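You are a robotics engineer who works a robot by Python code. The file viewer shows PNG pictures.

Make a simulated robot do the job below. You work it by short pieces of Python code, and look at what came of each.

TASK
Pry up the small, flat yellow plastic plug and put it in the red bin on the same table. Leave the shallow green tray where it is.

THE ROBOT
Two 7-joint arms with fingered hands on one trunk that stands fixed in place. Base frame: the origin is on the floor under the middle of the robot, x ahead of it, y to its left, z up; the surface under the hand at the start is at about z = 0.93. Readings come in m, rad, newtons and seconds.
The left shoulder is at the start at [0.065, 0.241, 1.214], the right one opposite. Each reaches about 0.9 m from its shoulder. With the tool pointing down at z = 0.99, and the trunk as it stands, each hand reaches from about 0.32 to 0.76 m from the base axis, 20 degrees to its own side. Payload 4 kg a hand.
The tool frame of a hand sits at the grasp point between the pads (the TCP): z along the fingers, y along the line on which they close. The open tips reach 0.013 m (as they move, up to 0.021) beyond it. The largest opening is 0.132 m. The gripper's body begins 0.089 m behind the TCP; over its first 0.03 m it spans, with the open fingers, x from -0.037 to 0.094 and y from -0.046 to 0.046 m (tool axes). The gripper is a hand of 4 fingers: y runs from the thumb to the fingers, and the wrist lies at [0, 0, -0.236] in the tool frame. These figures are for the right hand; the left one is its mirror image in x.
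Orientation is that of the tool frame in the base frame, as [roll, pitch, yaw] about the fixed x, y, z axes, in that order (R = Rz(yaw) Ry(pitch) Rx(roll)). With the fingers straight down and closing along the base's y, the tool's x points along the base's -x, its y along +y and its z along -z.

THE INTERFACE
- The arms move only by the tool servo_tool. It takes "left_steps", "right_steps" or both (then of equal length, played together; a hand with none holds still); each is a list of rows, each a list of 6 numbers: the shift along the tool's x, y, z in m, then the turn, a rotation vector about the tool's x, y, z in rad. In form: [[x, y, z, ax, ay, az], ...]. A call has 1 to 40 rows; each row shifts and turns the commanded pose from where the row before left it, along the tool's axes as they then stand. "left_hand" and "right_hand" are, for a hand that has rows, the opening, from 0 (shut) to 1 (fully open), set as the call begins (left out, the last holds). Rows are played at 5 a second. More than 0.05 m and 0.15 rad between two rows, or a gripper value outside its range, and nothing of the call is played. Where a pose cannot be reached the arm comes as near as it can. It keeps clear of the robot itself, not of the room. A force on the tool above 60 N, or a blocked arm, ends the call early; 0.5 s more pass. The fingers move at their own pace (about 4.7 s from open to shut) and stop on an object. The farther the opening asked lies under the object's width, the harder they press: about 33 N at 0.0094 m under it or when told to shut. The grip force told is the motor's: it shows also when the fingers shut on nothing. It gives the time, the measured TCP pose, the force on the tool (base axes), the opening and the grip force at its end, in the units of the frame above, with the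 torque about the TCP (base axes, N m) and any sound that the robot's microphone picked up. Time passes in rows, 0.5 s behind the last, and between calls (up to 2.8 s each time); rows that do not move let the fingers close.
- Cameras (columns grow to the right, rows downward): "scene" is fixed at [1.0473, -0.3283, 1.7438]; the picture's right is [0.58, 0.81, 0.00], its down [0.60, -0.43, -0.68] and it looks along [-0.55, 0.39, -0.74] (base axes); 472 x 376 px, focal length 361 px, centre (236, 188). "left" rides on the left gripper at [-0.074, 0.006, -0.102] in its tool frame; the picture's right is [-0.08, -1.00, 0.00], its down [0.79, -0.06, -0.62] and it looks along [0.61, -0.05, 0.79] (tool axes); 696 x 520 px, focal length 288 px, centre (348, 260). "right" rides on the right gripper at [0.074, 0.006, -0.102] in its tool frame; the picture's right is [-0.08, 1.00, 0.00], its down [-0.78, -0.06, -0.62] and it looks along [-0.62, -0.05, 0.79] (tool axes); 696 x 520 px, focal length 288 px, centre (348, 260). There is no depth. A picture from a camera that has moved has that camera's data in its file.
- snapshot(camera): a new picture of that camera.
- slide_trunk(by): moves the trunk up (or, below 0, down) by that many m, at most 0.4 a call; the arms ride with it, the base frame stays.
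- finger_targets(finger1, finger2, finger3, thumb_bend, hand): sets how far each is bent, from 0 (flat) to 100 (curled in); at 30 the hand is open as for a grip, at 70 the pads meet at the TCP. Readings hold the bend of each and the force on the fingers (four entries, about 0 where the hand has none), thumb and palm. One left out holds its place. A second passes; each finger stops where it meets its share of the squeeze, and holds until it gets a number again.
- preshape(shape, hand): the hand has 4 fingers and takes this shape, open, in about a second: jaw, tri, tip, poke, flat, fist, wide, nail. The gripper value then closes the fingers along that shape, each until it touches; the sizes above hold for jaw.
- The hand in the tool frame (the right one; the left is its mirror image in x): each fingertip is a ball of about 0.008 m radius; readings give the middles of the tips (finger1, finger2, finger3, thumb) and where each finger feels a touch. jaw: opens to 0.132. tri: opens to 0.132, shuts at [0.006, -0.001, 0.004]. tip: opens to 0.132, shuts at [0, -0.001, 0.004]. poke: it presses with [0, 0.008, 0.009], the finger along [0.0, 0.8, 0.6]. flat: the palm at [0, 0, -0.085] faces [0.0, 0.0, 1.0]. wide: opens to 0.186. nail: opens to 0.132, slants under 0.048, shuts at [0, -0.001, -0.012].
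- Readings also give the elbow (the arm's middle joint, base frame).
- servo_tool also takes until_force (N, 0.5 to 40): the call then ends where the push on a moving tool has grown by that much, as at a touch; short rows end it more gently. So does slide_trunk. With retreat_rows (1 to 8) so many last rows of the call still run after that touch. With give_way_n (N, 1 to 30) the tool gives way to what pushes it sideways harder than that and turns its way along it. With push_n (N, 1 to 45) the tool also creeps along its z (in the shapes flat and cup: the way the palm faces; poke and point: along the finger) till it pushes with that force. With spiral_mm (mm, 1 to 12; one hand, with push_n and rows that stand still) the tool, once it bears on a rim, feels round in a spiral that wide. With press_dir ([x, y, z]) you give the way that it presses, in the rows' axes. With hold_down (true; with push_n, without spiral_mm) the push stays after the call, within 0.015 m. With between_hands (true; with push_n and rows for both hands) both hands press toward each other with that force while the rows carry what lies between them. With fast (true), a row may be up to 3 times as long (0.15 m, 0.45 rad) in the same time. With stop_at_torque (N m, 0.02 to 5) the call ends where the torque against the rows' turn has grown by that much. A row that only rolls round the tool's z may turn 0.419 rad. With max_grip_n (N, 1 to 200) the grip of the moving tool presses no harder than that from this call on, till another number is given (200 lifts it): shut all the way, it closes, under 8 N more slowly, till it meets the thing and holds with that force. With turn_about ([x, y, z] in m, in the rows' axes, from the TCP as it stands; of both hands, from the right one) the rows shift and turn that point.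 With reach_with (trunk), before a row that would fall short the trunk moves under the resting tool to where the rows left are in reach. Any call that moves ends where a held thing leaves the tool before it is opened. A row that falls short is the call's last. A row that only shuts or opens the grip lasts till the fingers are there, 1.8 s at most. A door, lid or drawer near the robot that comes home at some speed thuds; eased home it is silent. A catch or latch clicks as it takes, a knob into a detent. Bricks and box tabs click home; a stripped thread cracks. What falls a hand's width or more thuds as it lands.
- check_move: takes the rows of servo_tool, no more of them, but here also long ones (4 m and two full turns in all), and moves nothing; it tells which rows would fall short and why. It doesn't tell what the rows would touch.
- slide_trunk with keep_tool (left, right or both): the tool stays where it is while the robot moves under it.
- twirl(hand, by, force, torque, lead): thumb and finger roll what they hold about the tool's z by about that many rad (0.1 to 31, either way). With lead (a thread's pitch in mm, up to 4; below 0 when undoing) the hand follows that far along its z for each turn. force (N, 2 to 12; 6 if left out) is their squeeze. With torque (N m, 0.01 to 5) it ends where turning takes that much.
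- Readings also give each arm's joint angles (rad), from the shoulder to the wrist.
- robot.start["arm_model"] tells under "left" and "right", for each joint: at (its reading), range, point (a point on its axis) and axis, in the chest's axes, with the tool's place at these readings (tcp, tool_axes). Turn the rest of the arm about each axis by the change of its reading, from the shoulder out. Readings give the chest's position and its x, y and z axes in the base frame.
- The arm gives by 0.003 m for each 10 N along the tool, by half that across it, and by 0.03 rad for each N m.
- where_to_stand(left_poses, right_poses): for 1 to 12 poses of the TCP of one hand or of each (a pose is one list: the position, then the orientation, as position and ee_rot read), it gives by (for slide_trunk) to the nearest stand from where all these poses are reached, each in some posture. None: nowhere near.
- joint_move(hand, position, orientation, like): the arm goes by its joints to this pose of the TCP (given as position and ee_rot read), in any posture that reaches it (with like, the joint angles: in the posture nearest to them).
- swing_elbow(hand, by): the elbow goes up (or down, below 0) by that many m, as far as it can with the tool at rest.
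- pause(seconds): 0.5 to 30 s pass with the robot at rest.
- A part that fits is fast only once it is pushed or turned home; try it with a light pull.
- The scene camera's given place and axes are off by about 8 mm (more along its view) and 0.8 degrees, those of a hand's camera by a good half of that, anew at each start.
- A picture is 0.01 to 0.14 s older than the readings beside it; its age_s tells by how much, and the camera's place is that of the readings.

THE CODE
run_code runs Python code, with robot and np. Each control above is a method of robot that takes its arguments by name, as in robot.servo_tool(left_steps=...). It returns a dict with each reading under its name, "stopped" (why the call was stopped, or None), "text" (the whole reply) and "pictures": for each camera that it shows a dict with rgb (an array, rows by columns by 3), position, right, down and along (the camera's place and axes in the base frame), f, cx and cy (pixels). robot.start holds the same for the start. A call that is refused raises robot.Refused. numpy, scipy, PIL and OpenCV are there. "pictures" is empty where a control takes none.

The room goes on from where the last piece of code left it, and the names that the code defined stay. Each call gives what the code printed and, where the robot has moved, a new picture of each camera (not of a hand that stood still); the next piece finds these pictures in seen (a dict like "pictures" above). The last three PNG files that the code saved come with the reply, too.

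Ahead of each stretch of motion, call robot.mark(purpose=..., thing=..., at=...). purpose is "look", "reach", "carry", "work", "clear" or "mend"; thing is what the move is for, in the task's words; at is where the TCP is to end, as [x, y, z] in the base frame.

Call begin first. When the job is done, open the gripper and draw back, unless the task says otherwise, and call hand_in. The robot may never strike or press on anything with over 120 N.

Request:
begin()

```text
The code runs in /workdir/runs/start0.
time_s: 0.0
left_position: [0.5247, 0.3375, 1.2581]
left_ee_rot: [-3.141, 0.002, -3.141]
left_contact_force: [-0.5, -0.2, -0.2]
left_ft_torque: [-0.01, 0.02, -0.01]
left_gripper_width: 0.1318
left_grasp_force: 0.0
left_shape: jaw
left_bend: [30.0, 30.0, 30.0, 30.0]
left_finger forces: [0.1, 0.0, 0.1, 0.0, 0.0, 0.0]
left_fingertips: [[-0.0234, 0.0734, 0.0048], [0.0004, 0.0744, 0.0052], [0.0223, 0.0737, 0.0051], [0.0002, -0.0761, 0.0036]]
left_joint angles: [2.784, -0.089, -0.414, 1.382, 0.243, -1.41, 1.18]
left_elbow: [0.2303, 0.2207, 1.5161]
right_position: [0.5153, -0.1469, 1.2778]
right_ee_rot: [3.142, 0.001, -3.141]
right_contact_force: [0.1, 0.1, 0.9]
right_ft_torque: [0.0, 0.0, 0.0]
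right_gripper_width: 0.1321
right_grasp_force: 0.1
right_shape: jaw
right_bend: [30.0, 30.0, 30.0, 30.0]
right_finger forces: [0.0, 0.0, 0.0, 0.0, 0.1, 0.1]
right_fingertips: [[0.0218, 0.0735, 0.0051], [-0.0001, 0.0742, 0.0049], [-0.0229, 0.074, 0.0054], [0.0004, -0.0748, 0.0043]]
right_joint angles: [2.744, 0.22, 0.618, 1.367, -0.428, -1.51, -1.037]
right_elbow: [0.2354, -0.299, 1.5059]
trunk travel left (down, up): [-0.226, 0.125]
chest position: [0.0449, -0.0005, 1.2159]
chest axes: [[0.9984, 0.0004, -0.0572], [-0.0004, 1.0, 0.0], [0.0572, 0.0, 0.9984]]
at 0 s; pictures: scene, right, left
```

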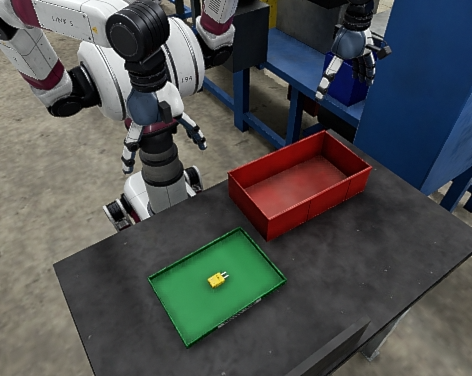

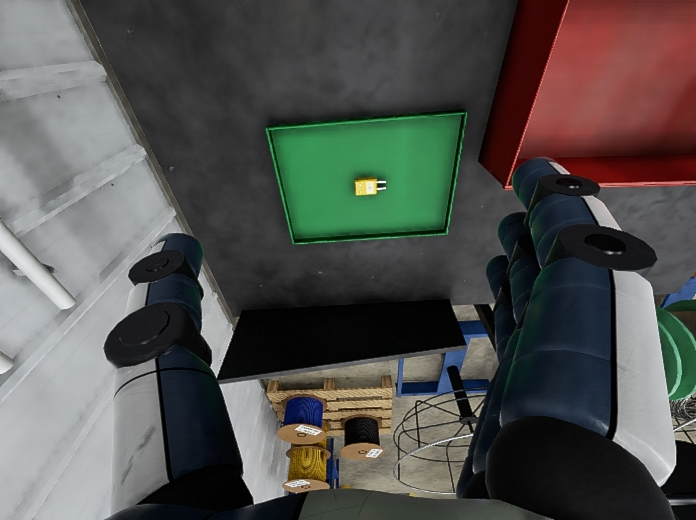

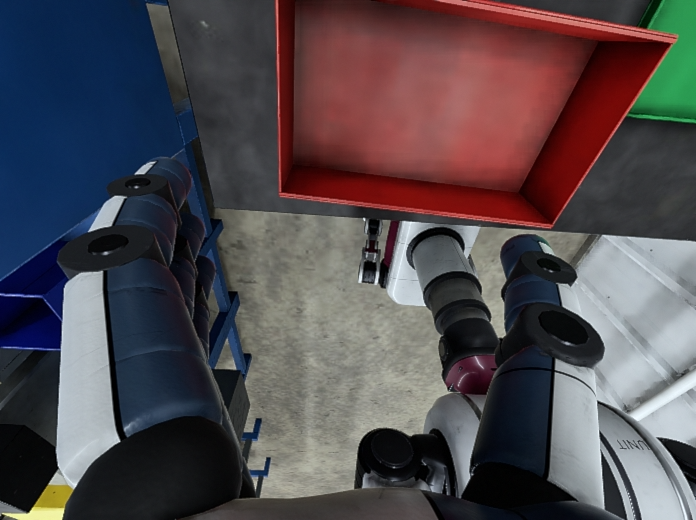

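```python
from PIL import Image
import cv2
P=robot.start["pictures"]
for k,p in P.items():
    print(k,{a:(np.round(b,4).tolist() if a!='rgb' else b.shape) for a,b in p.items()})
def crop(p,box,s,name):
    im=Image.fromarray(p['rgb']).crop(box); im=im.resize((im.width*s,im.height*s),Image.BICUBIC); im.save(name)
crop(P['scene'],(188,255,248,305),14,'a.png')
crop(P['right'],(340,165,400,210),14,'b.png')
crop(P['scene'],(130,110,400,360),4,'c.png')
print(robot.start.keys())
```

```text
scene {'position': [1.0473, -0.3283, 1.7438], 'right': [0.5802, 0.8145, 0.0], 'down': [0.599, -0.4267, -0.6776], 'along': [-0.5519, 0.3931, -0.7354], 'f': 360.6, 'cx': 236.0, 'cy': 188.0, 'age_s': 0.027, 'rgb': (376, 472, 3)}
right {'position': [0.4414, -0.1405, 1.3815], 'right': [0.0774, 0.997, 0.001], 'down': [0.7851, -0.0615, 0.6163], 'along': [0.6145, -0.0469, -0.7875], 'f': 288.5, 'cx': 348.0, 'cy': 260.0, 'age_s': 0.049, 'rgb': (520, 696, 3)}
left {'position': [0.5988, 0.3426, 1.3605], 'right': [0.079, -0.9969, -0.0011], 'down': [-0.7844, -0.0628, 0.6171], 'along': [-0.6152, -0.0479, -0.7869], 'f': 288.5, 'cx': 348.0, 'cy': 260.0, 'age_s': 0.032, 'rgb': (520, 696, 3)}
dict_keys(['stopped', 'text', 'time_s', 'left_position', 'left_ee_rot', 'left_contact_force', 'left_ft_torque', 'left_gripper_width', 'left_grasp_force', 'left_shape', 'left_bend', 'left_finger forces', 'left_fingertips', 'left_joint angles', 'left_elbow', 'right_position', 'right_ee_rot', 'right_contact_force', 'right_ft_torque', 'right_gripper_width', 'right_grasp_force', 'right_shape', 'right_bend', 'right_finger forces', 'right_fingertips', 'right_joint angles', 'right_elbow', 'trunk travel left (down, up)', 'chest position', 'chest axes', 'pictures', 'arm_model'])
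at 0 s; pictures: a.png, b.png, c.png
```

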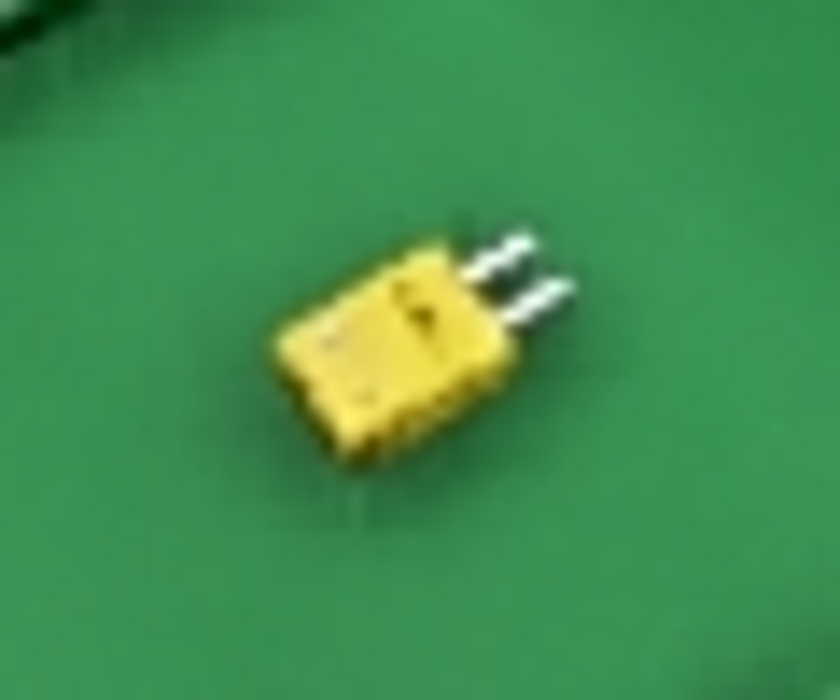

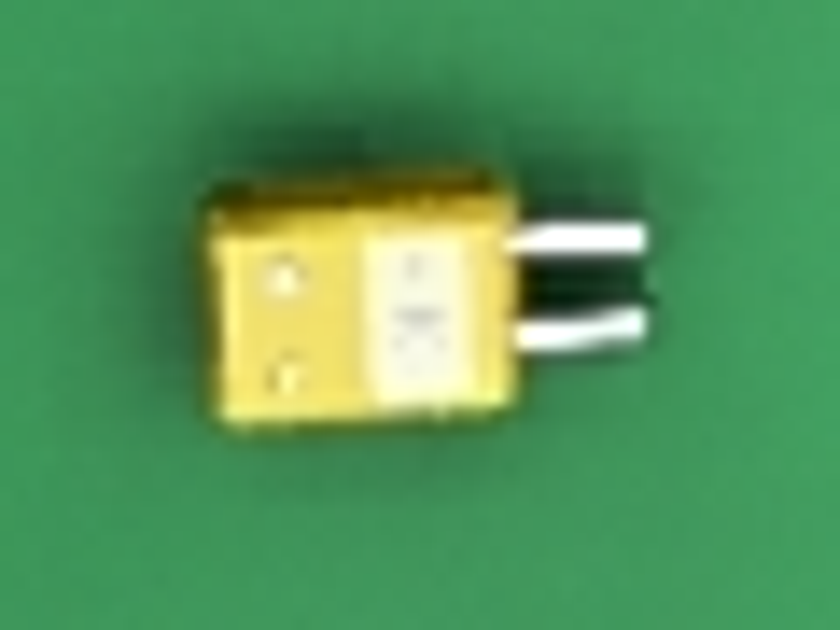

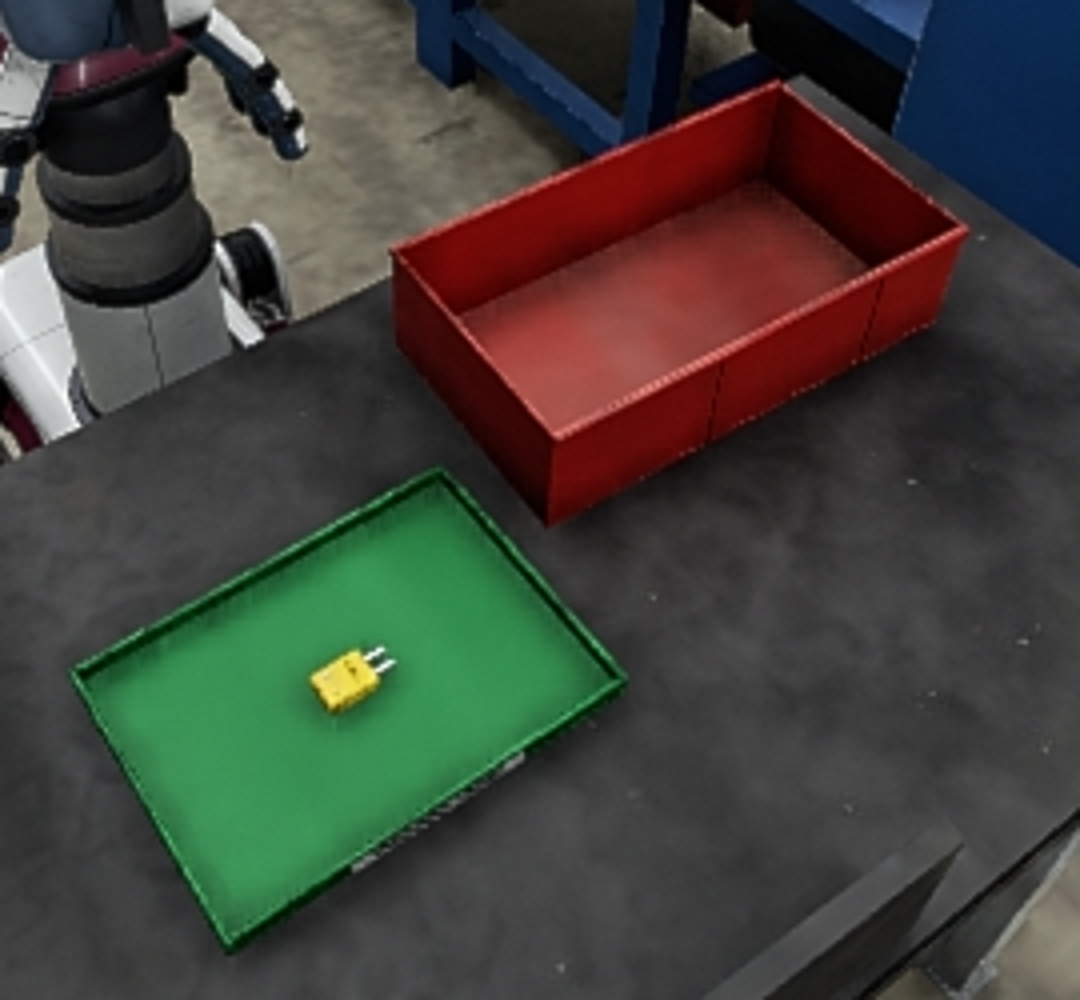

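```python
from scipy.spatial.transform import Rotation as Rot
np.set_printoptions(precision=4,suppress=True)
def ray(p,u,v):
    d=np.array(p['along'])+np.array(p['right'])*(u-p['cx'])/p['f']+np.array(p['down'])*(v-p['cy'])/p['f']
    return np.array(p['position']),d/np.linalg.norm(d)
def onz(p,u,v,z):
    o,d=ray(p,u,v); return o+d*(z-o[2])/d[2]
def tri(*obs):
    A=np.zeros((3,3));b=np.zeros(3);rs=[ray(*o) for o in obs]
    for o,d in rs:
        M=np.eye(3)-np.outer(d,d);A+=M;b+=M@o
    x=np.linalg.solve(A,b)
    return x,[round(float(np.linalg.norm(np.cross(x-o,d))),4) for o,d in rs]
def proj(p,x):
    d=np.array(x)-p['position']; z=d@p['along']
    return np.array([p['cx']+p['f']*(d@p['right'])/z,p['cy']+p['f']*(d@p['down'])/z])
S,R_,L=P['scene'],P['right'],P['left']
sa=lambda x,y:(S,188+x/14,255+y/14)
rb=lambda x,y:(R_,340+x/14,165+y/14)
sc=lambda x,y:(S,130+x/4,110+y/4)
print('plug top corners')
for a,b in [((272,345),(212,232)),((440,238),(515,215)),((520,345),(518,408)),((348,452),(220,428)),((535,238),(648,237)),((572,285),(648,322))]:
    print(tri(sa(*a),rb(*b)), onz(*rb(*b),0.943))
print('tray')
for a,b in [((75,672),(266,128)),((440,468),(467,111)),((627,680),(449,234)),((230,947),(293,244))]:
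    print(tri(sc(*a),(R_,*b)))
print('bin')
for a,b in [((392,250),(553,228)),((782,82),(279,196)),((556,438),(677,38))]:
    print(tri(sc(*a),(L,*b)))
print(tri(sc(556,438),(R_,505,188),(L,677,38)))
print(tri(sc(549,526),(R_,479,160)))
print(tri(sc(765,180),(L,294,165)))
for a in [(392,250),(782,82),(556,438),(968,230)]: print(onz(*sc(*a),1.02))
```

```text
plug top corners
(array([ 0.6398, -0.1356,  0.9172]), [0.0079, 0.0079]) [ 0.6264 -0.143   0.943 ]
(array([ 0.6401, -0.0992,  0.9177]), [0.0078, 0.0078]) [ 0.6271 -0.1086  0.943 ]
(array([ 0.6659, -0.0991,  0.9163]), [0.0079, 0.0079]) [ 0.6507 -0.1087  0.943 ]
(array([ 0.6653, -0.136 ,  0.9172]), [0.0081, 0.0081]) [ 0.6505 -0.1436  0.943 ]
(array([ 0.6471, -0.0827,  0.9106]), [0.0076, 0.0076]) [ 0.6309 -0.0936  0.943 ]
(array([ 0.6586, -0.0825,  0.9098]), [0.0077, 0.0077]) [ 0.6412 -0.0936  0.943 ]
tray
(array([ 0.5468, -0.2583,  0.9209]), [0.013, 0.013])
(array([0.547 , 0.0371, 0.9011]), [0.0051, 0.0051])
(array([0.758 , 0.0325, 0.9154]), [0.0027, 0.0027])
(array([ 0.7537, -0.2613,  0.9246]), [0.0095, 0.0095])
bin
(array([0.4364, 0.0684, 1.0359]), [0.0148, 0.0148])
(array([0.459 , 0.4184, 1.0388]), [0.0193, 0.0193])
(array([0.6316, 0.0548, 1.0305]), [0.0143, 0.0143])
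(array([0.6261, 0.0552, 1.0241]), [0.0173, 0.0087, 0.0133])
(array([0.6273, 0.0742, 0.8916]), [0.0051, 0.0051])
(array([0.4611, 0.418 , 0.9366]), [0.0217, 0.0217])
[0.4421 0.0748 1.02  ]
[0.4665 0.437  1.02  ]
[0.6406 0.0637 1.02  ]
[0.666  0.4242 1.02  ]
at 0 s; pictures: none, as the robot has not moved
```

```python
am=robot.start['arm_model']['right']
print(am)
def Rof(e): return Rot.from_euler('xyz',e)
def Rdown(ang):  # tool y points along base angle ang
    y=np.array([np.cos(ang),np.sin(ang),0]);z=np.array([0,0,-1.]);return Rot.from_matrix(np.c_[np.cross(y,z),y,z])
def rows_from(poses,p0,R0):
    rows=[]
    for p,R in poses:
        rows.append(list(R0.inv().apply(np.array(p)-p0))+list((R0.inv()*R).as_rotvec())); p0,R0=np.array(p),R
    return [[float(v) for v in r] for r in rows]
def line(p0,R0,p1,R1,n,ease=True):
    rv=(R0.inv()*R1).as_rotvec();out=[]
    for i in range(1,n+1):
        t=i/n; s=(0.5*t+0.5*(3*t*t-2*t**3)) if ease else t
        out.append((np.array(p0)+(np.array(p1)-p0)*s,R0*Rot.from_rotvec(rv*s)))
    return out
p0=np.array(robot.start['right_position']);R0=Rof(robot.start['right_ee_rot'])
for ang in (0,np.pi):
    R1=Rdown(ang)
    poses=[([0.64,-0.126,1.02],R1),([0.64,-0.126,0.94],R1),([0.64,-0.126,1.09],R1),([0.55,0.17,1.09],R1),([0.55,0.17,0.95],R1)]
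    print(ang,robot.check_move(right_steps=rows_from(poses,p0,R0))['text'])
```

```text
{'at': [2.74366, 0.22026, 0.61732, 1.36589, -0.4283, -1.50884, -1.0362], 'range': [[-1.15192, 2.96706], [-0.40143, 2.56563], [-2.56563, 2.56563], [0.03491, 2.51327], [-2.86234, 2.86234], [-2.00713, 2.00713], [-3.00197, 3.00197]], 'point': [[0.02, -0.1702, 0.0], [0.02, -0.2412, 0.0], [0.0589, -0.2637, 0.0926], [0.1741, -0.299, 0.3027], [0.2677, -0.2574, 0.3295], [0.4532, -0.1479, 0.3269], [0.4564, -0.1479, 0.272]], 'axis': [[0.0, -1.0, 0.0], [0.9219, 0.0, -0.3875], [0.3781, -0.2184, 0.8996], [-0.4646, 0.7958, 0.3885], [0.861, 0.5085, -0.0121], [0.5087, -0.8605, 0.0293], [0.0577, 0.0001, -0.9983]], 'slides': [False, False, False, False, False, False, False], 'tcp': [0.4668, -0.1479, 0.0909], 'tool_axes': [[-0.9983, 0.0, -0.0577], [0.0, 1.0, 0.0001], [0.0577, 0.0001, -0.9983]]}
0 right hand would fall short: row 4, 5 (row 4: the arm would meet the robot's body; short by 0.045 m and 0.0 rad; no clear posture reaches the last pose from here; it does with the tool turned by [0.262, 0.0, 0.0] rad about the base axes; with reach_with the robot looks for a place from which the rows are in reach)
right fingertips at the last pose, as now bent (base frame): [[0.625, 0.192, 0.946], [0.625, 0.169, 0.946], [0.625, 0.146, 0.946], [0.476, 0.169, 0.947]]
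3.141592653589793 right hand would fall short: row 4, 5 (row 4: the arm would meet the robot's body; short by 0.045 m and 0.0 rad; the last pose is in reach with the trunk moved by -0.1 m; with reach_with the robot looks for a place from which the rows are in reach)
right fingertips at the last pose, as now bent (base frame): [[0.477, 0.146, 0.946], [0.477, 0.169, 0.946], [0.477, 0.192, 0.946], [0.626, 0.169, 0.947]]
at 0 s; pictures: scene
```

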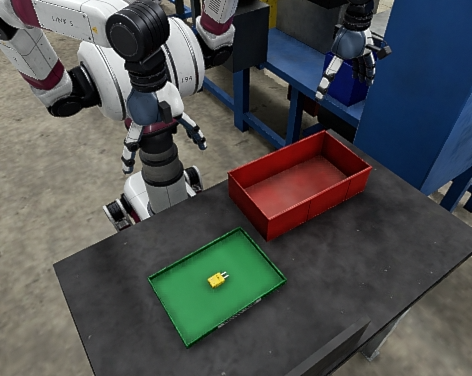

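```python
for ang in (0,np.pi):
    R1=Rdown(ang)
    for tgt,lean in [((0.57,0.14),0),((0.58,0.16),0),((0.56,0.16),0.15),((0.56,0.17),0.26),((0.55,0.2),0.3)]:
        R2=Rot.from_rotvec([lean,0,0])*R1
        poses=[([0.64,-0.126,1.02],R1),([0.64,-0.126,0.94],R1),([0.64,-0.126,1.08],R1),([*tgt,1.08],R2),([*tgt,0.94],R2)]
        print(round(ang,2),tgt,lean,robot.check_move(right_steps=rows_from(poses,p0,R0))['text'].split('\n')[0])
pl=np.array(robot.start['left_position']);Rl=Rof(robot.start['left_ee_rot'])
for ang in (0,np.pi):
    R1=Rdown(ang)
    poses=[([0.64,0.1,1.12],R1),([0.64,-0.126,1.02],R1),([0.64,-0.126,0.94],R1),([0.64,-0.126,1.07],R1),([0.55,0.22,1.07],R1),([0.55,0.22,0.95],R1)]
    print('L',ang,robot.check_move(left_steps=rows_from(poses,pl,Rl))['text'])
```

```text
0 (0.57, 0.14) 0 right hand would fall short: row 4, 5 (row 4: the arm would meet the robot's body; short by 0.023 m and 0.0 rad; the last pose is in reach with the trunk moved by -0.1 m; with reach_with the robot looks for a place from which the rows are in reach)
0 (0.58, 0.16) 0 right hand would fall short: row 4, 5 (row 4: the arm would meet the robot's body; short by 0.061 m and 0.0 rad; the last pose is in reach with the trunk moved by -0.2 m; with reach_with the robot looks for a place from which the rows are in reach)
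0 (0.56, 0.16) 0.15 every row is in reach
0 (0.56, 0.17) 0.26 every row is in reach
0 (0.55, 0.2) 0.3 every row is in reach
3.14 (0.57, 0.14) 0 right hand would fall short: row 4, 5 (row 4: the arm would meet the robot's body; short by 0.023 m and 0.0 rad; the last pose is in reach with the trunk moved by -0.05 m; with reach_with the robot looks for a place from which the rows are in reach)
3.14 (0.58, 0.16) 0 right hand would fall short: row 4, 5 (row 4: the arm would meet the robot's body; short by 0.071 m and 0.0 rad; the last pose is in reach with the trunk moved by -0.1 m; with reach_with the robot looks for a place from which the rows are in reach)
3.14 (0.56, 0.16) 0.15 every row is in reach
3.14 (0.56, 0.17) 0.26 every row is in reach
3.14 (0.55, 0.2) 0.3 every row is in reach
L 0 left hand would fall short: row 2, 3, 4, 5 (row 2: the arm would meet the robot's body; short by 0.074 m and 0.0 rad; another posture of the arm reaches the last pose; with reach_with the robot looks for a place from which the rows are in reach)
left fingertips at the last pose, as now bent (base frame): [[0.624, 0.197, 0.945], [0.624, 0.22, 0.945], [0.624, 0.243, 0.945], [0.474, 0.22, 0.946]]
L 3.141592653589793 left hand would fall short: row 1, 2, 3, 4, 5 (row 1: the arm would meet the robot's body; short by 0.034 m and 0.175 rad; another posture of the arm reaches the last pose; with reach_with the robot looks for a place from which the rows are in reach)
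left fingertips at the last pose, as now bent (base frame): [[0.476, 0.243, 0.945], [0.476, 0.22, 0.945], [0.476, 0.197, 0.945], [0.626, 0.22, 0.946]]
at 0 s; pictures: scene
```

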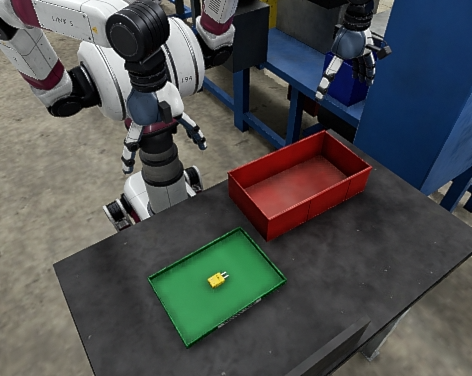

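```python
def cur(r): return np.array(r['right_position']),Rof(r['right_ee_rot'])
def show(r):
    for k in ['stopped','time_s','right_position','right_ee_rot','right_contact_force','right_ft_torque','right_gripper_width','right_grasp_force','right_bend','right_finger forces','right_fingertips','right_joint angles','right_elbow']:
        print(k,r.get(k))
hov=[0.641,-0.126,0.99]
robot.mark(purpose='reach',thing='yellow plastic plug',at=hov)
r=robot.preshape(shape='nail',hand='right'); show(r)
p,R=cur(r)
rows=rows_from(line(p,R,hov,Rdown(-0.013),16),p,R)
r=robot.servo_tool(right_steps=rows,right_hand=0.036/0.132); print(r['text'])
H1=r['pictures']
```

```text
stopped None
time_s 0.9
right_position [0.5153, -0.147, 1.2779]
right_ee_rot [3.142, 0.001, -3.141]
right_contact_force [0.2, 0.2, 0.3]
right_ft_torque [0.01, 0.02, -0.03]
right_gripper_width 0.1322
right_grasp_force 0.0
right_bend [4.0, 30.0, 4.0, 25.0]
right_finger forces [0.0, 0.1, 0.0, 0.1, 0.0, 0.0]
right_fingertips [[0.0228, 0.1, -0.0099], [-0.0001, 0.0742, 0.0049], [-0.0227, 0.1002, -0.0099], [-0.0002, -0.0754, 0.0037]]
right_joint angles [2.744, 0.22, 0.618, 1.365, -0.428, -1.51, -1.037]
right_elbow [0.2354, -0.299, 1.5059]
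time_s: 4.5
left_position: [0.5251, 0.337, 1.258]
left_ee_rot: [-3.141, 0.002, -3.141]
left_contact_force: [0.9, -0.5, 0.3]
left_ft_torque: [0.0, 0.01, 0.01]
left_gripper_width: 0.1318
left_grasp_force: 0.0
left_shape: jaw
left_bend: [30.0, 30.0, 30.0, 30.0]
left_finger forces: [0.0, 0.1, 0.0, 0.0, 0.0, 0.1]
left_fingertips: [[-0.0234, 0.0734, 0.0048], [0.0004, 0.0744, 0.0052], [0.0223, 0.0737, 0.0051], [0.0002, -0.0761, 0.0036]]
left_joint angles: [2.784, -0.089, -0.414, 1.382, 0.243, -1.41, 1.18]
left_elbow: [0.2303, 0.2207, 1.5161]
right_position: [0.6424, -0.1261, 0.9914]
right_ee_rot: [-3.137, 0.001, 1.553]
right_contact_force: [0.0, 0.8, -1.1]
right_ft_torque: [-0.03, -0.01, 0.0]
right_gripper_width: 0.0363
right_grasp_force: 0.2
right_shape: nail
right_bend: [4.0, 64.0, 4.0, 46.0]
right_finger forces: [0.0, 0.0, 0.1, 0.1, 0.0, 0.0]
right_fingertips: [[0.0231, 0.0989, -0.0091], [0.0003, 0.0262, -0.0109], [-0.0227, 0.0983, -0.0092], [-0.0001, -0.0272, -0.0121]]
right_joint angles: [2.199, -0.127, 0.169, 1.134, -0.086, -1.009, 0.26]
right_elbow: [0.3654, -0.1953, 1.3712]
right joints allow a turn about the tool's z of: [1.222, -3.665]
trunk travel left (down, up): [-0.226, 0.125]
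chest position: [0.0451, -0.0007, 1.2159]
chest axes: [[0.9983, 0.0, -0.0575], [0.0, 1.0, 0.0001], [0.0575, -0.0001, 0.9983]]
at 5 s; pictures: scene, right
```

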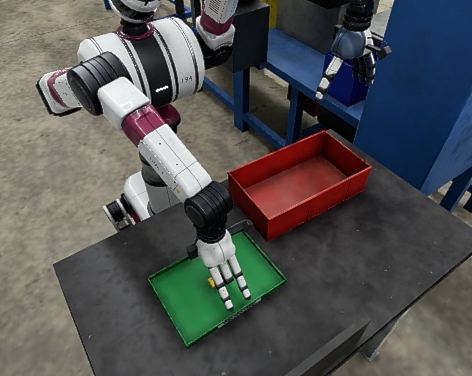

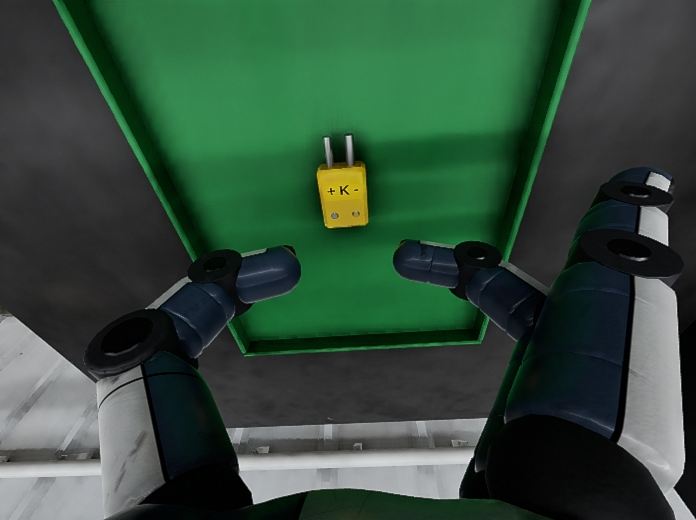

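```python
H=H1['right']
print({a:(np.round(b,4).tolist() if a!='rgb' else b.shape) for a,b in H.items()})
crop(H,(295,120,395,240),9,'a.png')
crop(H,(200,220,520,370),4,'b.png')
crop(R_,(250,95,490,260),5,'c.png')
p,R=cur(r)
for t in r['right_fingertips']:
    w=p+R.apply(t); print(w,proj(H,w),proj(H1['scene'],w))
```

```text
Traceback (most recent call last):
  File "code6", line 2, in <module>
    H=H1['right']
      ~~^^^^^^^^^
KeyError: 'right'
at 5 s; pictures: none, as the robot has not moved
```

```python
H1=dict(seen); H=H1['right']
print({a:(np.round(b,4).tolist() if a!='rgb' else b.shape) for a,b in H.items()})
crop(H,(295,120,395,240),9,'a.png')
crop(H,(200,220,520,370),4,'b.png')
crop(R_,(250,95,490,260),5,'c.png')
p,R=cur(r)
for t in r['right_fingertips']:
    w=p+R.apply(t); print(w,proj(H,w),proj(H1['scene'],w))
```

```text
{'position': [0.6484, -0.0523, 1.0924], 'right': [0.9954, -0.0955, -0.0056], 'down': [-0.0717, -0.7833, 0.6174], 'along': [-0.0634, -0.6141, -0.7866], 'f': 288.5, 'cx': 348.0, 'cy': 260.0, 'age_s': 0.052, 'rgb': (520, 696, 3)}
[ 0.7417 -0.1048  1.    ] [634.9671 194.0043] [238.1492 289.2316]
[ 0.6687 -0.1263  1.0022] [417.4956 261.9444] [212.1582 269.9556]
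[ 0.7403 -0.1505  1.0002] [578.2538 290.4667] [220.7161 299.9882]
[ 0.6153 -0.1257  1.0036] [285.1721 272.4868] [200.1843 253.3549]
at 5 s; pictures: a.png, b.png, c.png
```

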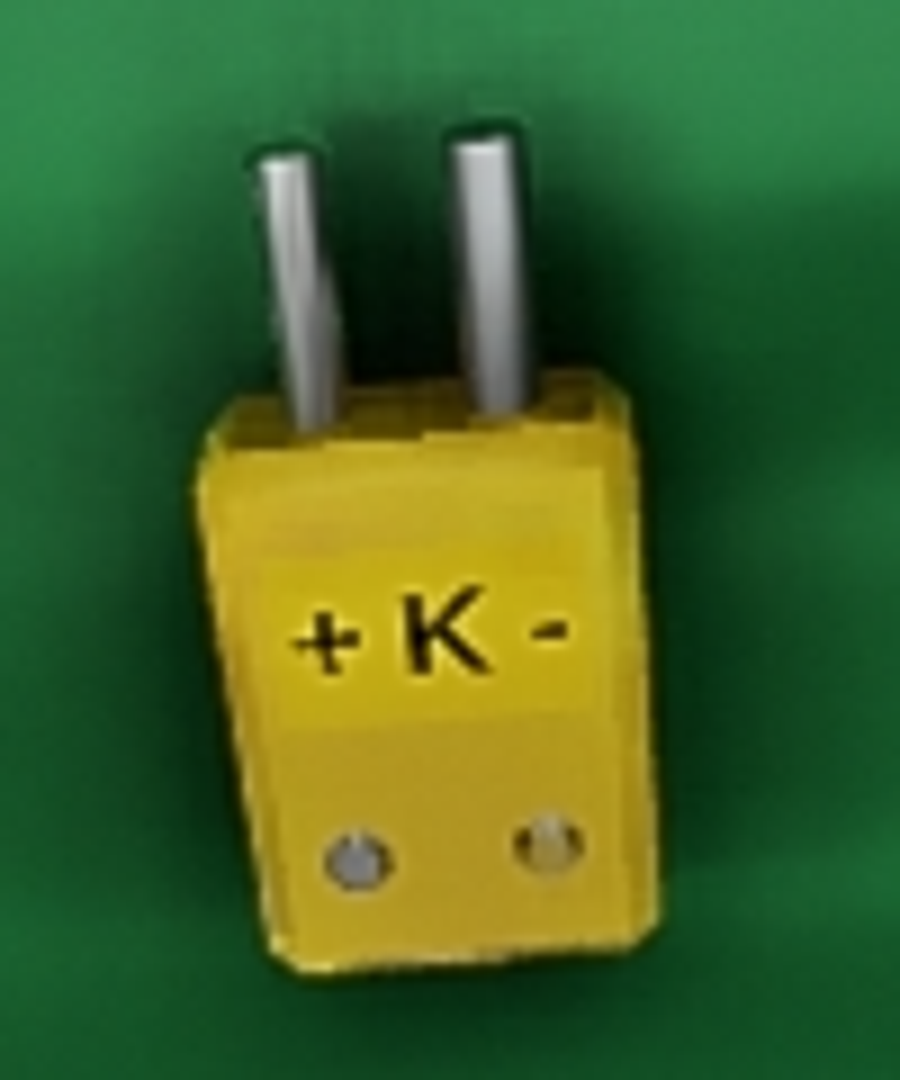

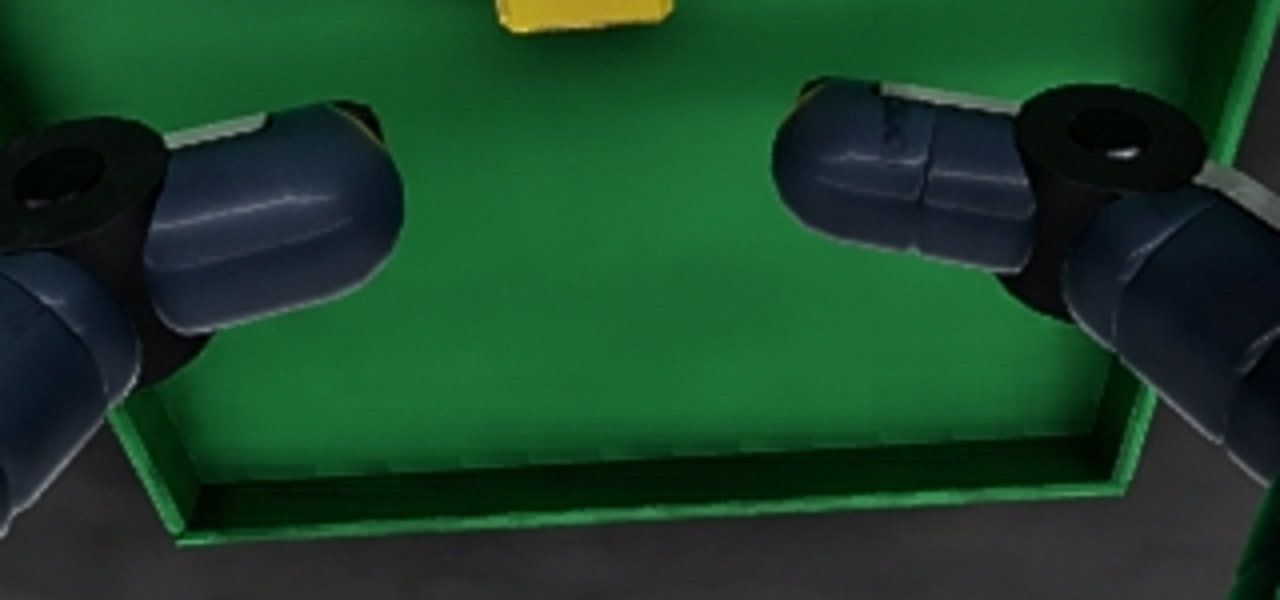

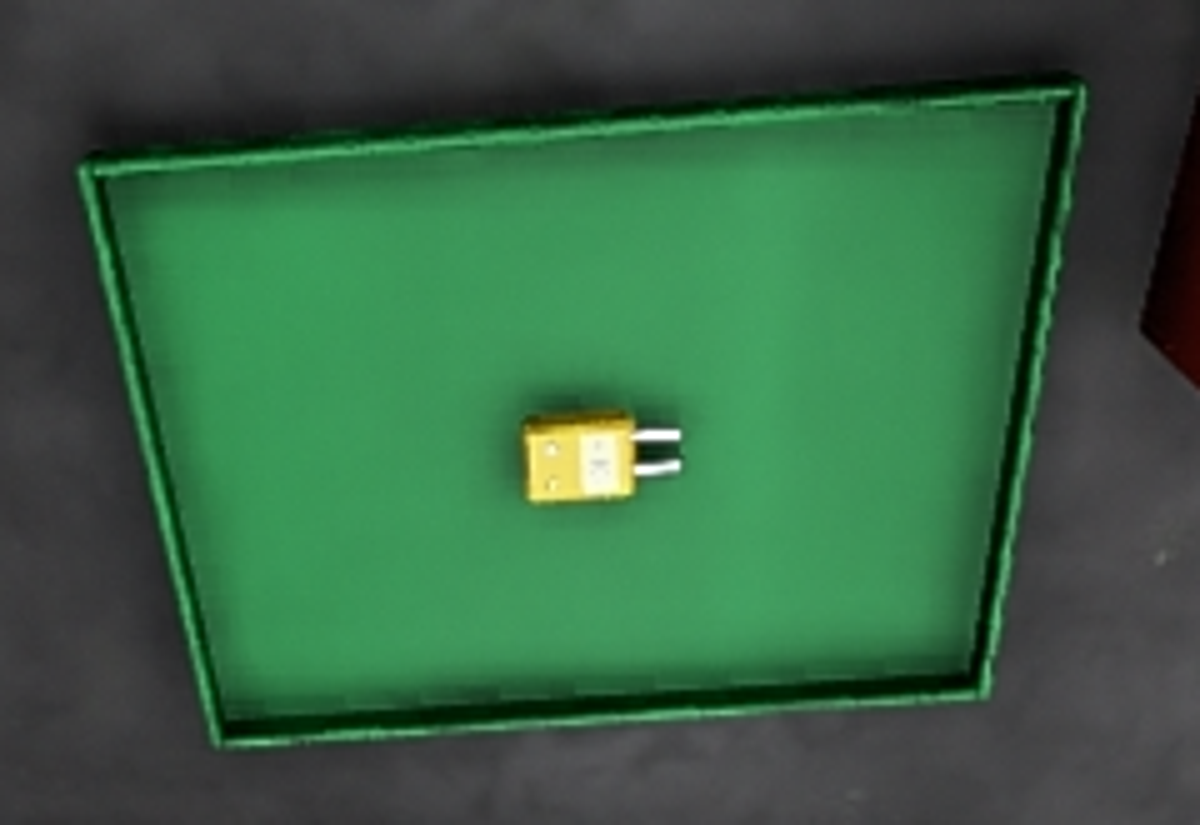

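```python
from scipy.optimize import least_squares
ha=lambda x,y:(295+x/9,120+y/9)
hb=lambda x,y:(200+x/4,220+y/4)
rc=lambda x,y:(250+x/5,95+y/5)
rbb=lambda x,y:(340+x/14,165+y/14)
def corr(p,q):
    M=np.c_[p['right'],p['down'],p['along']]; M2=M@Rot.from_rotvec(q[3:6]).as_matrix()
    o=dict(p);o['position']=np.array(p['position'])+M@q[:3];o['right'],o['down'],o['along']=M2.T;return o
pts={'s1':(ha(358,861),rbb(285,277),None),'s2':(ha(549,845),rbb(288,376),None),
 'p1':(ha(285,158),rbb(648,237),sa(535,238)[1:]),'p2':(ha(482,140),rbb(648,323),sa(572,285)[1:]),
 'c1':(hb(178,545),rc(82,168),sc(73,672)[1:]),'c2':(hb(1126,494),rc(215,747),sc(230,949)[1:]),
 'f2':(hb(1092,436),rc(228,712),None),
 'c3':(None,rc(1085,87),sc(440,468)[1:]),'c4':(None,rc(990,697),sc(628,680)[1:])}
names=list(pts)
tipsw=[p+R.apply(t) for t in r['right_fingertips']]
def res(x):
    q=x[:6];qs=x[6:12];X=x[12:].reshape(-1,3);h=corr(H,q);r0=corr(R_,q);s=corr(S,qs);e=[q[:3]/0.003,q[3:]/0.006,qs[:3]/0.007,qs[3:]/0.012]
    for n,w in zip(names,X):
        for c,o in zip((h,r0,s),pts[n]):
            if o is not None:e.append((proj(c,w)-o)/0.5)
    e.append((proj(h,tipsw[3])-(279.5,268.7))/2);e.append((proj(h,tipsw[1])-(412.5,260))/2)
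    d=dict(zip(names,X))
    e.append(np.array([d['c1'][2]-d[k][2] for k in('c2','c3','c4')])/0.0005)
    return np.concatenate(e)
x0=np.r_[np.zeros(12),np.concatenate([onz(R_,*pts[n][1],0.94) for n in names])]
sol=least_squares(res,x0,x_scale=0.01);q=sol.x[:6];qs=sol.x[6:12];print(sol.cost,q,qs)
W=dict(zip(names,sol.x[12:].reshape(-1,3)))
for n in names:print(n,W[n])
h=corr(H,q);zt=(W['s1'][2]+W['s2'][2])/2
C=np.array([onz(h,*ha(*a),zt-0.001) for a in[(192,455),(636,420),(662,945),(272,978)]]);print(C,C.mean(0))
print('bottom edge');
for z in (0.925,0.93,0.935):print(z,onz(h,*ha(415,382),z))
print('rim',[onz(h,*a,W['c2'][2]) for a in[(591,0),(553,130),(519,235)]])
s=corr(S,qs)
print(tri((s,*sc(556,438)[1:]),(corr(R_,q),505,188)),tri((s,*sc(549,526)[1:]),(corr(R_,q),478.5,160.5)))
```

```text
11.439840524013363 [ 0.0019  0.0003  0.0009 -0.0076 -0.0017  0.0018] [-0.0086 -0.0073  0.0028  0.0118 -0.0164 -0.0005]
s1 [ 0.634  -0.1338  0.9494]
s2 [ 0.646  -0.134   0.9491]
p1 [ 0.635  -0.0928  0.9455]
p2 [ 0.6456 -0.0929  0.9454]
c1 [ 0.54   -0.2611  0.9507]
c2 [ 0.7383 -0.2626  0.9502]
f2 [ 0.7344 -0.2591  0.9376]
c3 [0.5416 0.0154 0.9506]
c4 [0.7398 0.0161 0.9506]
[[ 0.6277 -0.1075  0.9482]
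 [ 0.6529 -0.1079  0.9482]
 [ 0.6526 -0.1424  0.9482]
 [ 0.6271 -0.1425  0.9482]] [ 0.6401 -0.1251  0.9482]
bottom edge
0.925 [ 0.6393 -0.1128  0.925 ]
0.93 [ 0.6396 -0.111   0.93  ]
0.935 [ 0.64   -0.1093  0.935 ]
rim [array([ 0.7383, -0.0533,  0.9502]), array([ 0.7398, -0.0982,  0.9502]), array([ 0.7398, -0.1563,  0.9502])]
(array([0.6164, 0.0509, 1.0333]), [0.0007, 0.0007]) (array([0.6156, 0.0518, 0.9357]), [0.0012, 0.0012])
at 5 s; pictures: none, as the robot has not moved
```

```python
def gam(pic,box,s,name,g=0.55):
    a=(255*(pic['rgb']/255.)**g).astype(np.uint8); crop({'rgb':a},box,s,name)
gam(H,(255,232,445,300),7,'a.png')
gam(H,(480,120,696,280),6,'b.png')
def tool_on_x(u,v,x):
    o,d=ray(h,u,v);o=R.inv().apply(o-p);d=R.inv().apply(d);return o+d*(x-o[0])/d[0]
for x in (0.002,0.004,0.006):
    print(x,tool_on_x(*hb(369,105),x),tool_on_x(*hb(812,79),x))
print(tool_on_x(*hb(384,140),-0.002))
for v in (20,100,200):
    print(v,[(u,int(H['rgb'][v,u,1])) for u in range(int(591-v*0.306)-36,int(591-v*0.306)+4,2)])
```

```text
0.002 [ 0.002  -0.024   0.0008] [0.002  0.0235 0.0003]
0.004 [ 0.004  -0.0232 -0.002 ] [ 0.004   0.023  -0.0025]
0.006 [ 0.006  -0.0223 -0.0049] [ 0.006   0.0225 -0.0054]
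[-0.002  -0.023  -0.0003]
20 [(548, 61), (550, 55), (552, 48), (554, 40), (556, 35), (558, 24), (560, 27), (562, 28), (564, 33), (566, 35), (568, 37), (570, 39), (572, 44), (574, 47), (576, 95), (578, 116), (580, 137), (582, 141), (584, 134), (586, 84)]
100 [(524, 78), (526, 73), (528, 66), (530, 55), (532, 47), (534, 43), (536, 33), (538, 34), (540, 37), (542, 38), (544, 42), (546, 43), (548, 46), (550, 55), (552, 107), (554, 132), (556, 149), (558, 145), (560, 64), (562, 59)]
200 [(493, 75), (495, 69), (497, 65), (499, 57), (501, 50), (503, 44), (505, 36), (507, 35), (509, 14), (511, 17), (513, 18), (515, 22), (517, 23), (519, 25), (521, 62), (523, 98), (525, 120), (527, 83), (529, 32), (531, 33)]
at 5 s; pictures: a.png, b.png
```

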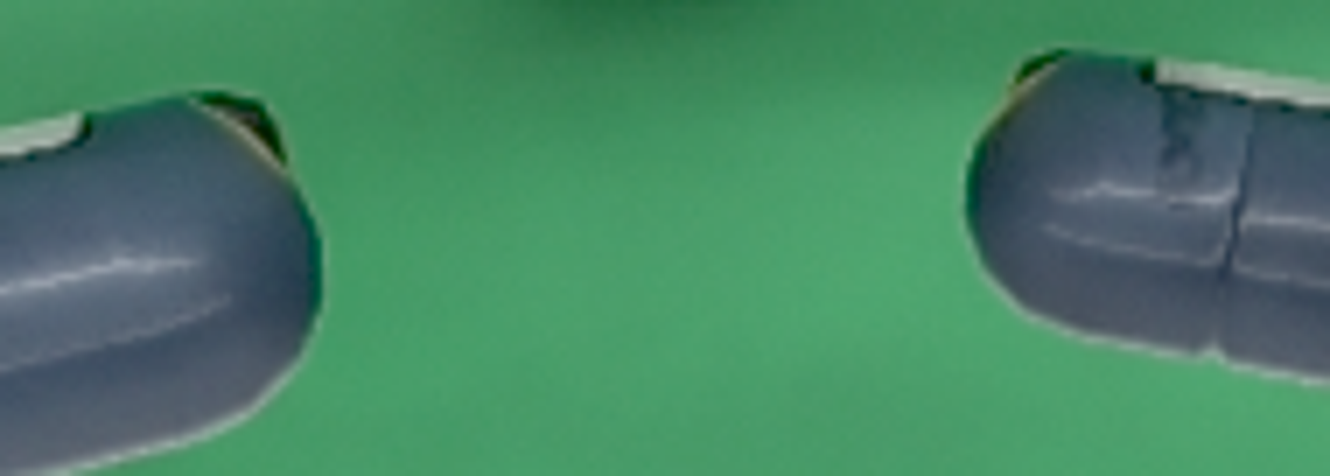

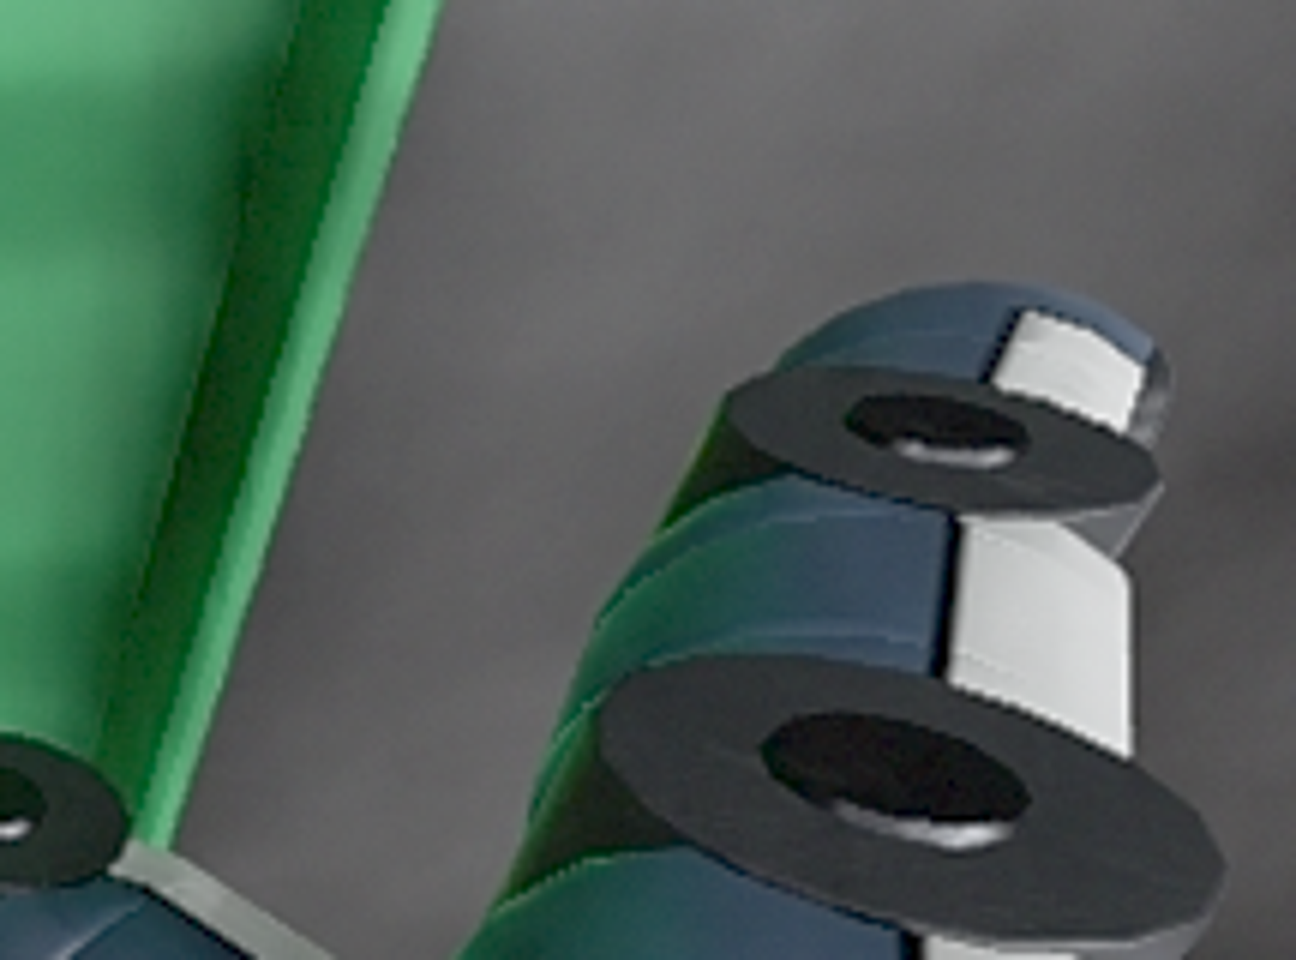

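```python
sn=robot.snapshot(camera='right'); print(sn['text'][:1500]); print(sn['pictures']['right']['position'])
pc,Rc=np.array(hov),Rdown(-0.013)
if 'right_position' in sn: p,R=cur(sn)
else: p,R=pc,Rc
tipsw=[p+R.apply(t) for t in r['right_fingertips']]
sol=least_squares(res,sol.x,x_scale=0.01);q=sol.x[:6];qs=sol.x[6:12];print(sol.cost,q,qs)
W=dict(zip(names,sol.x[12:].reshape(-1,3)))
for n in names:print(n,W[n])
h=corr(H,q);s=corr(S,qs);zt=(W['s1'][2]+W['s2'][2])/2
C=np.array([onz(h,*ha(*a),zt-0.001) for a in[(192,455),(636,420),(662,945),(272,978)]]);print(C,C.mean(0))
print('rim inner',[onz(h,*a,W['c2'][2]) for a in[(575.5,20),(551.5,100),(521.5,200)]])
for z in(0.935,0.937,0.939):print(z,[onz(h,*a,z) for a in[(557.5,20),(535.5,100),(508.5,200)]])
print('bin rim',[onz(s,*sc(*a)[1:],1.033) for a in [(392,250),(782,82),(556,438),(968,230)]])
```

```text
taken
[ 0.6484 -0.0523  1.0924]
10.247029697535352 [ 0.0005 -0.0002  0.0019 -0.0053  0.0014  0.0014] [-0.0087 -0.007   0.0039  0.0117 -0.0169 -0.0017]
s1 [ 0.6331 -0.1338  0.9479]
s2 [ 0.6451 -0.1339  0.9476]
p1 [ 0.634  -0.0927  0.9441]
p2 [ 0.6446 -0.0928  0.9439]
c1 [ 0.5395 -0.2611  0.949 ]
c2 [ 0.7377 -0.2625  0.9486]
f2 [ 0.7338 -0.2587  0.9362]
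c3 [0.5407 0.0154 0.949 ]
c4 [0.7388 0.0165 0.9489]
[[ 0.6267 -0.1074  0.9468]
 [ 0.652  -0.1078  0.9468]
 [ 0.6517 -0.1423  0.9468]
 [ 0.6262 -0.1424  0.9468]] [ 0.6392 -0.125   0.9468]
rim inner [array([ 0.7342, -0.0583,  0.9486]), array([ 0.7343, -0.0852,  0.9486]), array([ 0.7344, -0.1332,  0.9486])]
0.935 [array([ 0.7349, -0.058 ,  0.935 ]), array([ 0.7348, -0.0876,  0.935 ]), array([ 0.735 , -0.1401,  0.935 ])]
0.937 [array([ 0.7338, -0.058 ,  0.937 ]), array([ 0.7337, -0.0871,  0.937 ]), array([ 0.7339, -0.139 ,  0.937 ])]
0.939 [array([ 0.7327, -0.0579,  0.939 ]), array([ 0.7326, -0.0867,  0.939 ]), array([ 0.7328, -0.1379,  0.939 ])]
bin rim [array([0.4159, 0.0615, 1.033 ]), array([0.4367, 0.4215, 1.033 ]), array([0.6158, 0.0513, 1.033 ]), array([0.6371, 0.4081, 1.033 ])]
at 5 s; pictures: none, as the robot has not moved
```

```python
Rg=Rdown(-0.012)
def Rt(a): return Rot.from_rotvec([0,-a,0])*Rg
G=np.array([0.622,-0.124,0.939])
poses=line(pc,Rc,[0.638,-0.124,0.952],Rt(0.115),6,ease=False)
poses+=[([0.638,-0.124,0.946],Rt(0.115)),([0.637,-0.124,0.9415],Rt(0.115)),([0.6345,-0.124,0.9395],Rt(0.115)),([0.630,-0.124,0.9395],Rt(0.115)),([0.626,-0.124,0.9395],Rt(0.11)),([0.623,-0.124,0.9393],Rt(0.08)),([0.622,-0.124,0.939],Rt(0.04)),(G,Rg)]
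robot.mark(purpose='reach',thing='yellow plastic plug',at=G.tolist())
r=robot.servo_tool(right_steps=rows_from(poses,pc,Rc),until_force=3); show(r)
```

```text
stopped None
time_s 8.2
right_position [0.6219, -0.1246, 0.9403]
right_ee_rot [3.141, -0.006, 1.558]
right_contact_force [0.9, -0.3, -0.3]
right_ft_torque [0.0, 0.03, 0.01]
right_gripper_width 0.0364
right_grasp_force 0.0
right_bend [4.0, 63.0, 4.0, 46.0]
right_finger forces [0.0, 0.1, 0.0, 0.0, 0.0, 0.1]
right_fingertips [[0.0231, 0.0989, -0.0091], [0.0003, 0.0262, -0.0109], [-0.0227, 0.0983, -0.0092], [-0.0001, -0.0272, -0.0121]]
right_joint angles [2.169, -0.136, 0.162, 1.258, -0.087, -0.848, 0.272]
right_elbow [0.3688, -0.1919, 1.3635]
at 8 s; pictures: scene, right
```

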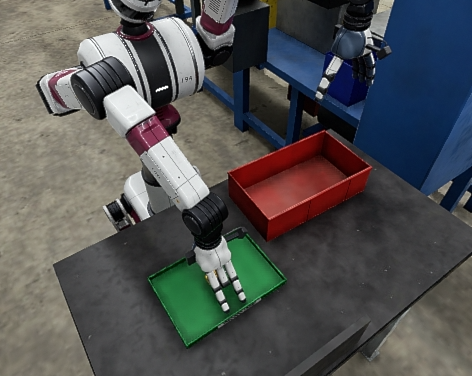

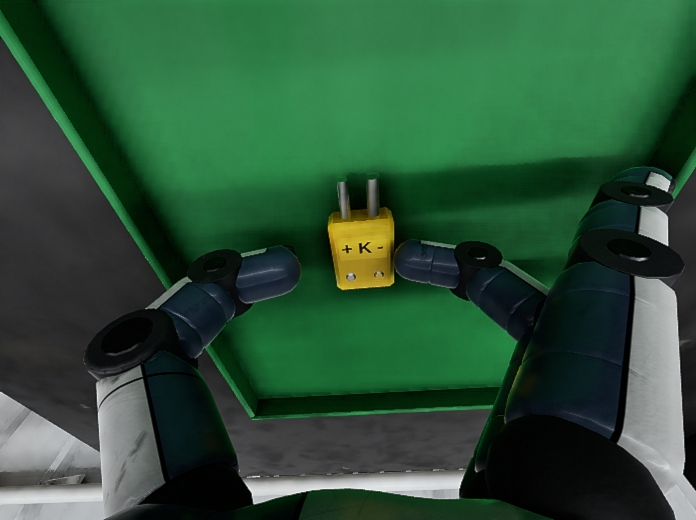

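```python
H2=dict(seen)
robot.mark(purpose='work',thing='yellow plastic plug',at=[0.622,-0.124,0.935])
Z=[[0.]*6]
r=robot.servo_tool(right_steps=Z*4,push_n=3); show(r); print(r['text'][-600:])
```

```text
stopped None
time_s 9.6
right_position [0.6206, -0.1246, 0.9366]
right_ee_rot [-3.138, 0.002, 1.557]
right_contact_force [-0.4, -0.2, 0.1]
right_ft_torque [0.01, -0.02, 0.0]
right_gripper_width 0.0364
right_grasp_force 0.0
right_bend [4.0, 63.0, 4.0, 46.0]
right_finger forces [0.1, 0.0, 0.0, 0.0, 0.1, 0.0]
right_fingertips [[0.0231, 0.0989, -0.0091], [0.0003, 0.0262, -0.0109], [-0.0227, 0.0983, -0.0092], [-0.0001, -0.0272, -0.0121]]
right_joint angles [2.157, -0.141, 0.159, 1.248, -0.089, -0.852, 0.276]
right_elbow [0.3754, -0.1866, 1.3588]
_grasp_force: 0.0
right_shape: nail
right_bend: [4.0, 63.0, 4.0, 46.0]
right_finger forces: [0.1, 0.0, 0.0, 0.0, 0.1, 0.0]
right_fingertips: [[0.0231, 0.0989, -0.0091], [0.0003, 0.0262, -0.0109], [-0.0227, 0.0983, -0.0092], [-0.0001, -0.0272, -0.0121]]
right_joint angles: [2.157, -0.141, 0.159, 1.248, -0.089, -0.852, 0.276]
right_elbow: [0.3754, -0.1866, 1.3588]
right joints allow a turn about the tool's z of: [1.047, -3.84]
trunk travel left (down, up): [-0.226, 0.125]
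chest position: [0.0448, -0.0006, 1.2159]
chest axes: [[0.9984, 0.0, -0.0572], [0.0, 1.0, 0.0001], [0.0572, -0.0001, 0.9984]]
at 10 s; pictures: scene, right
```

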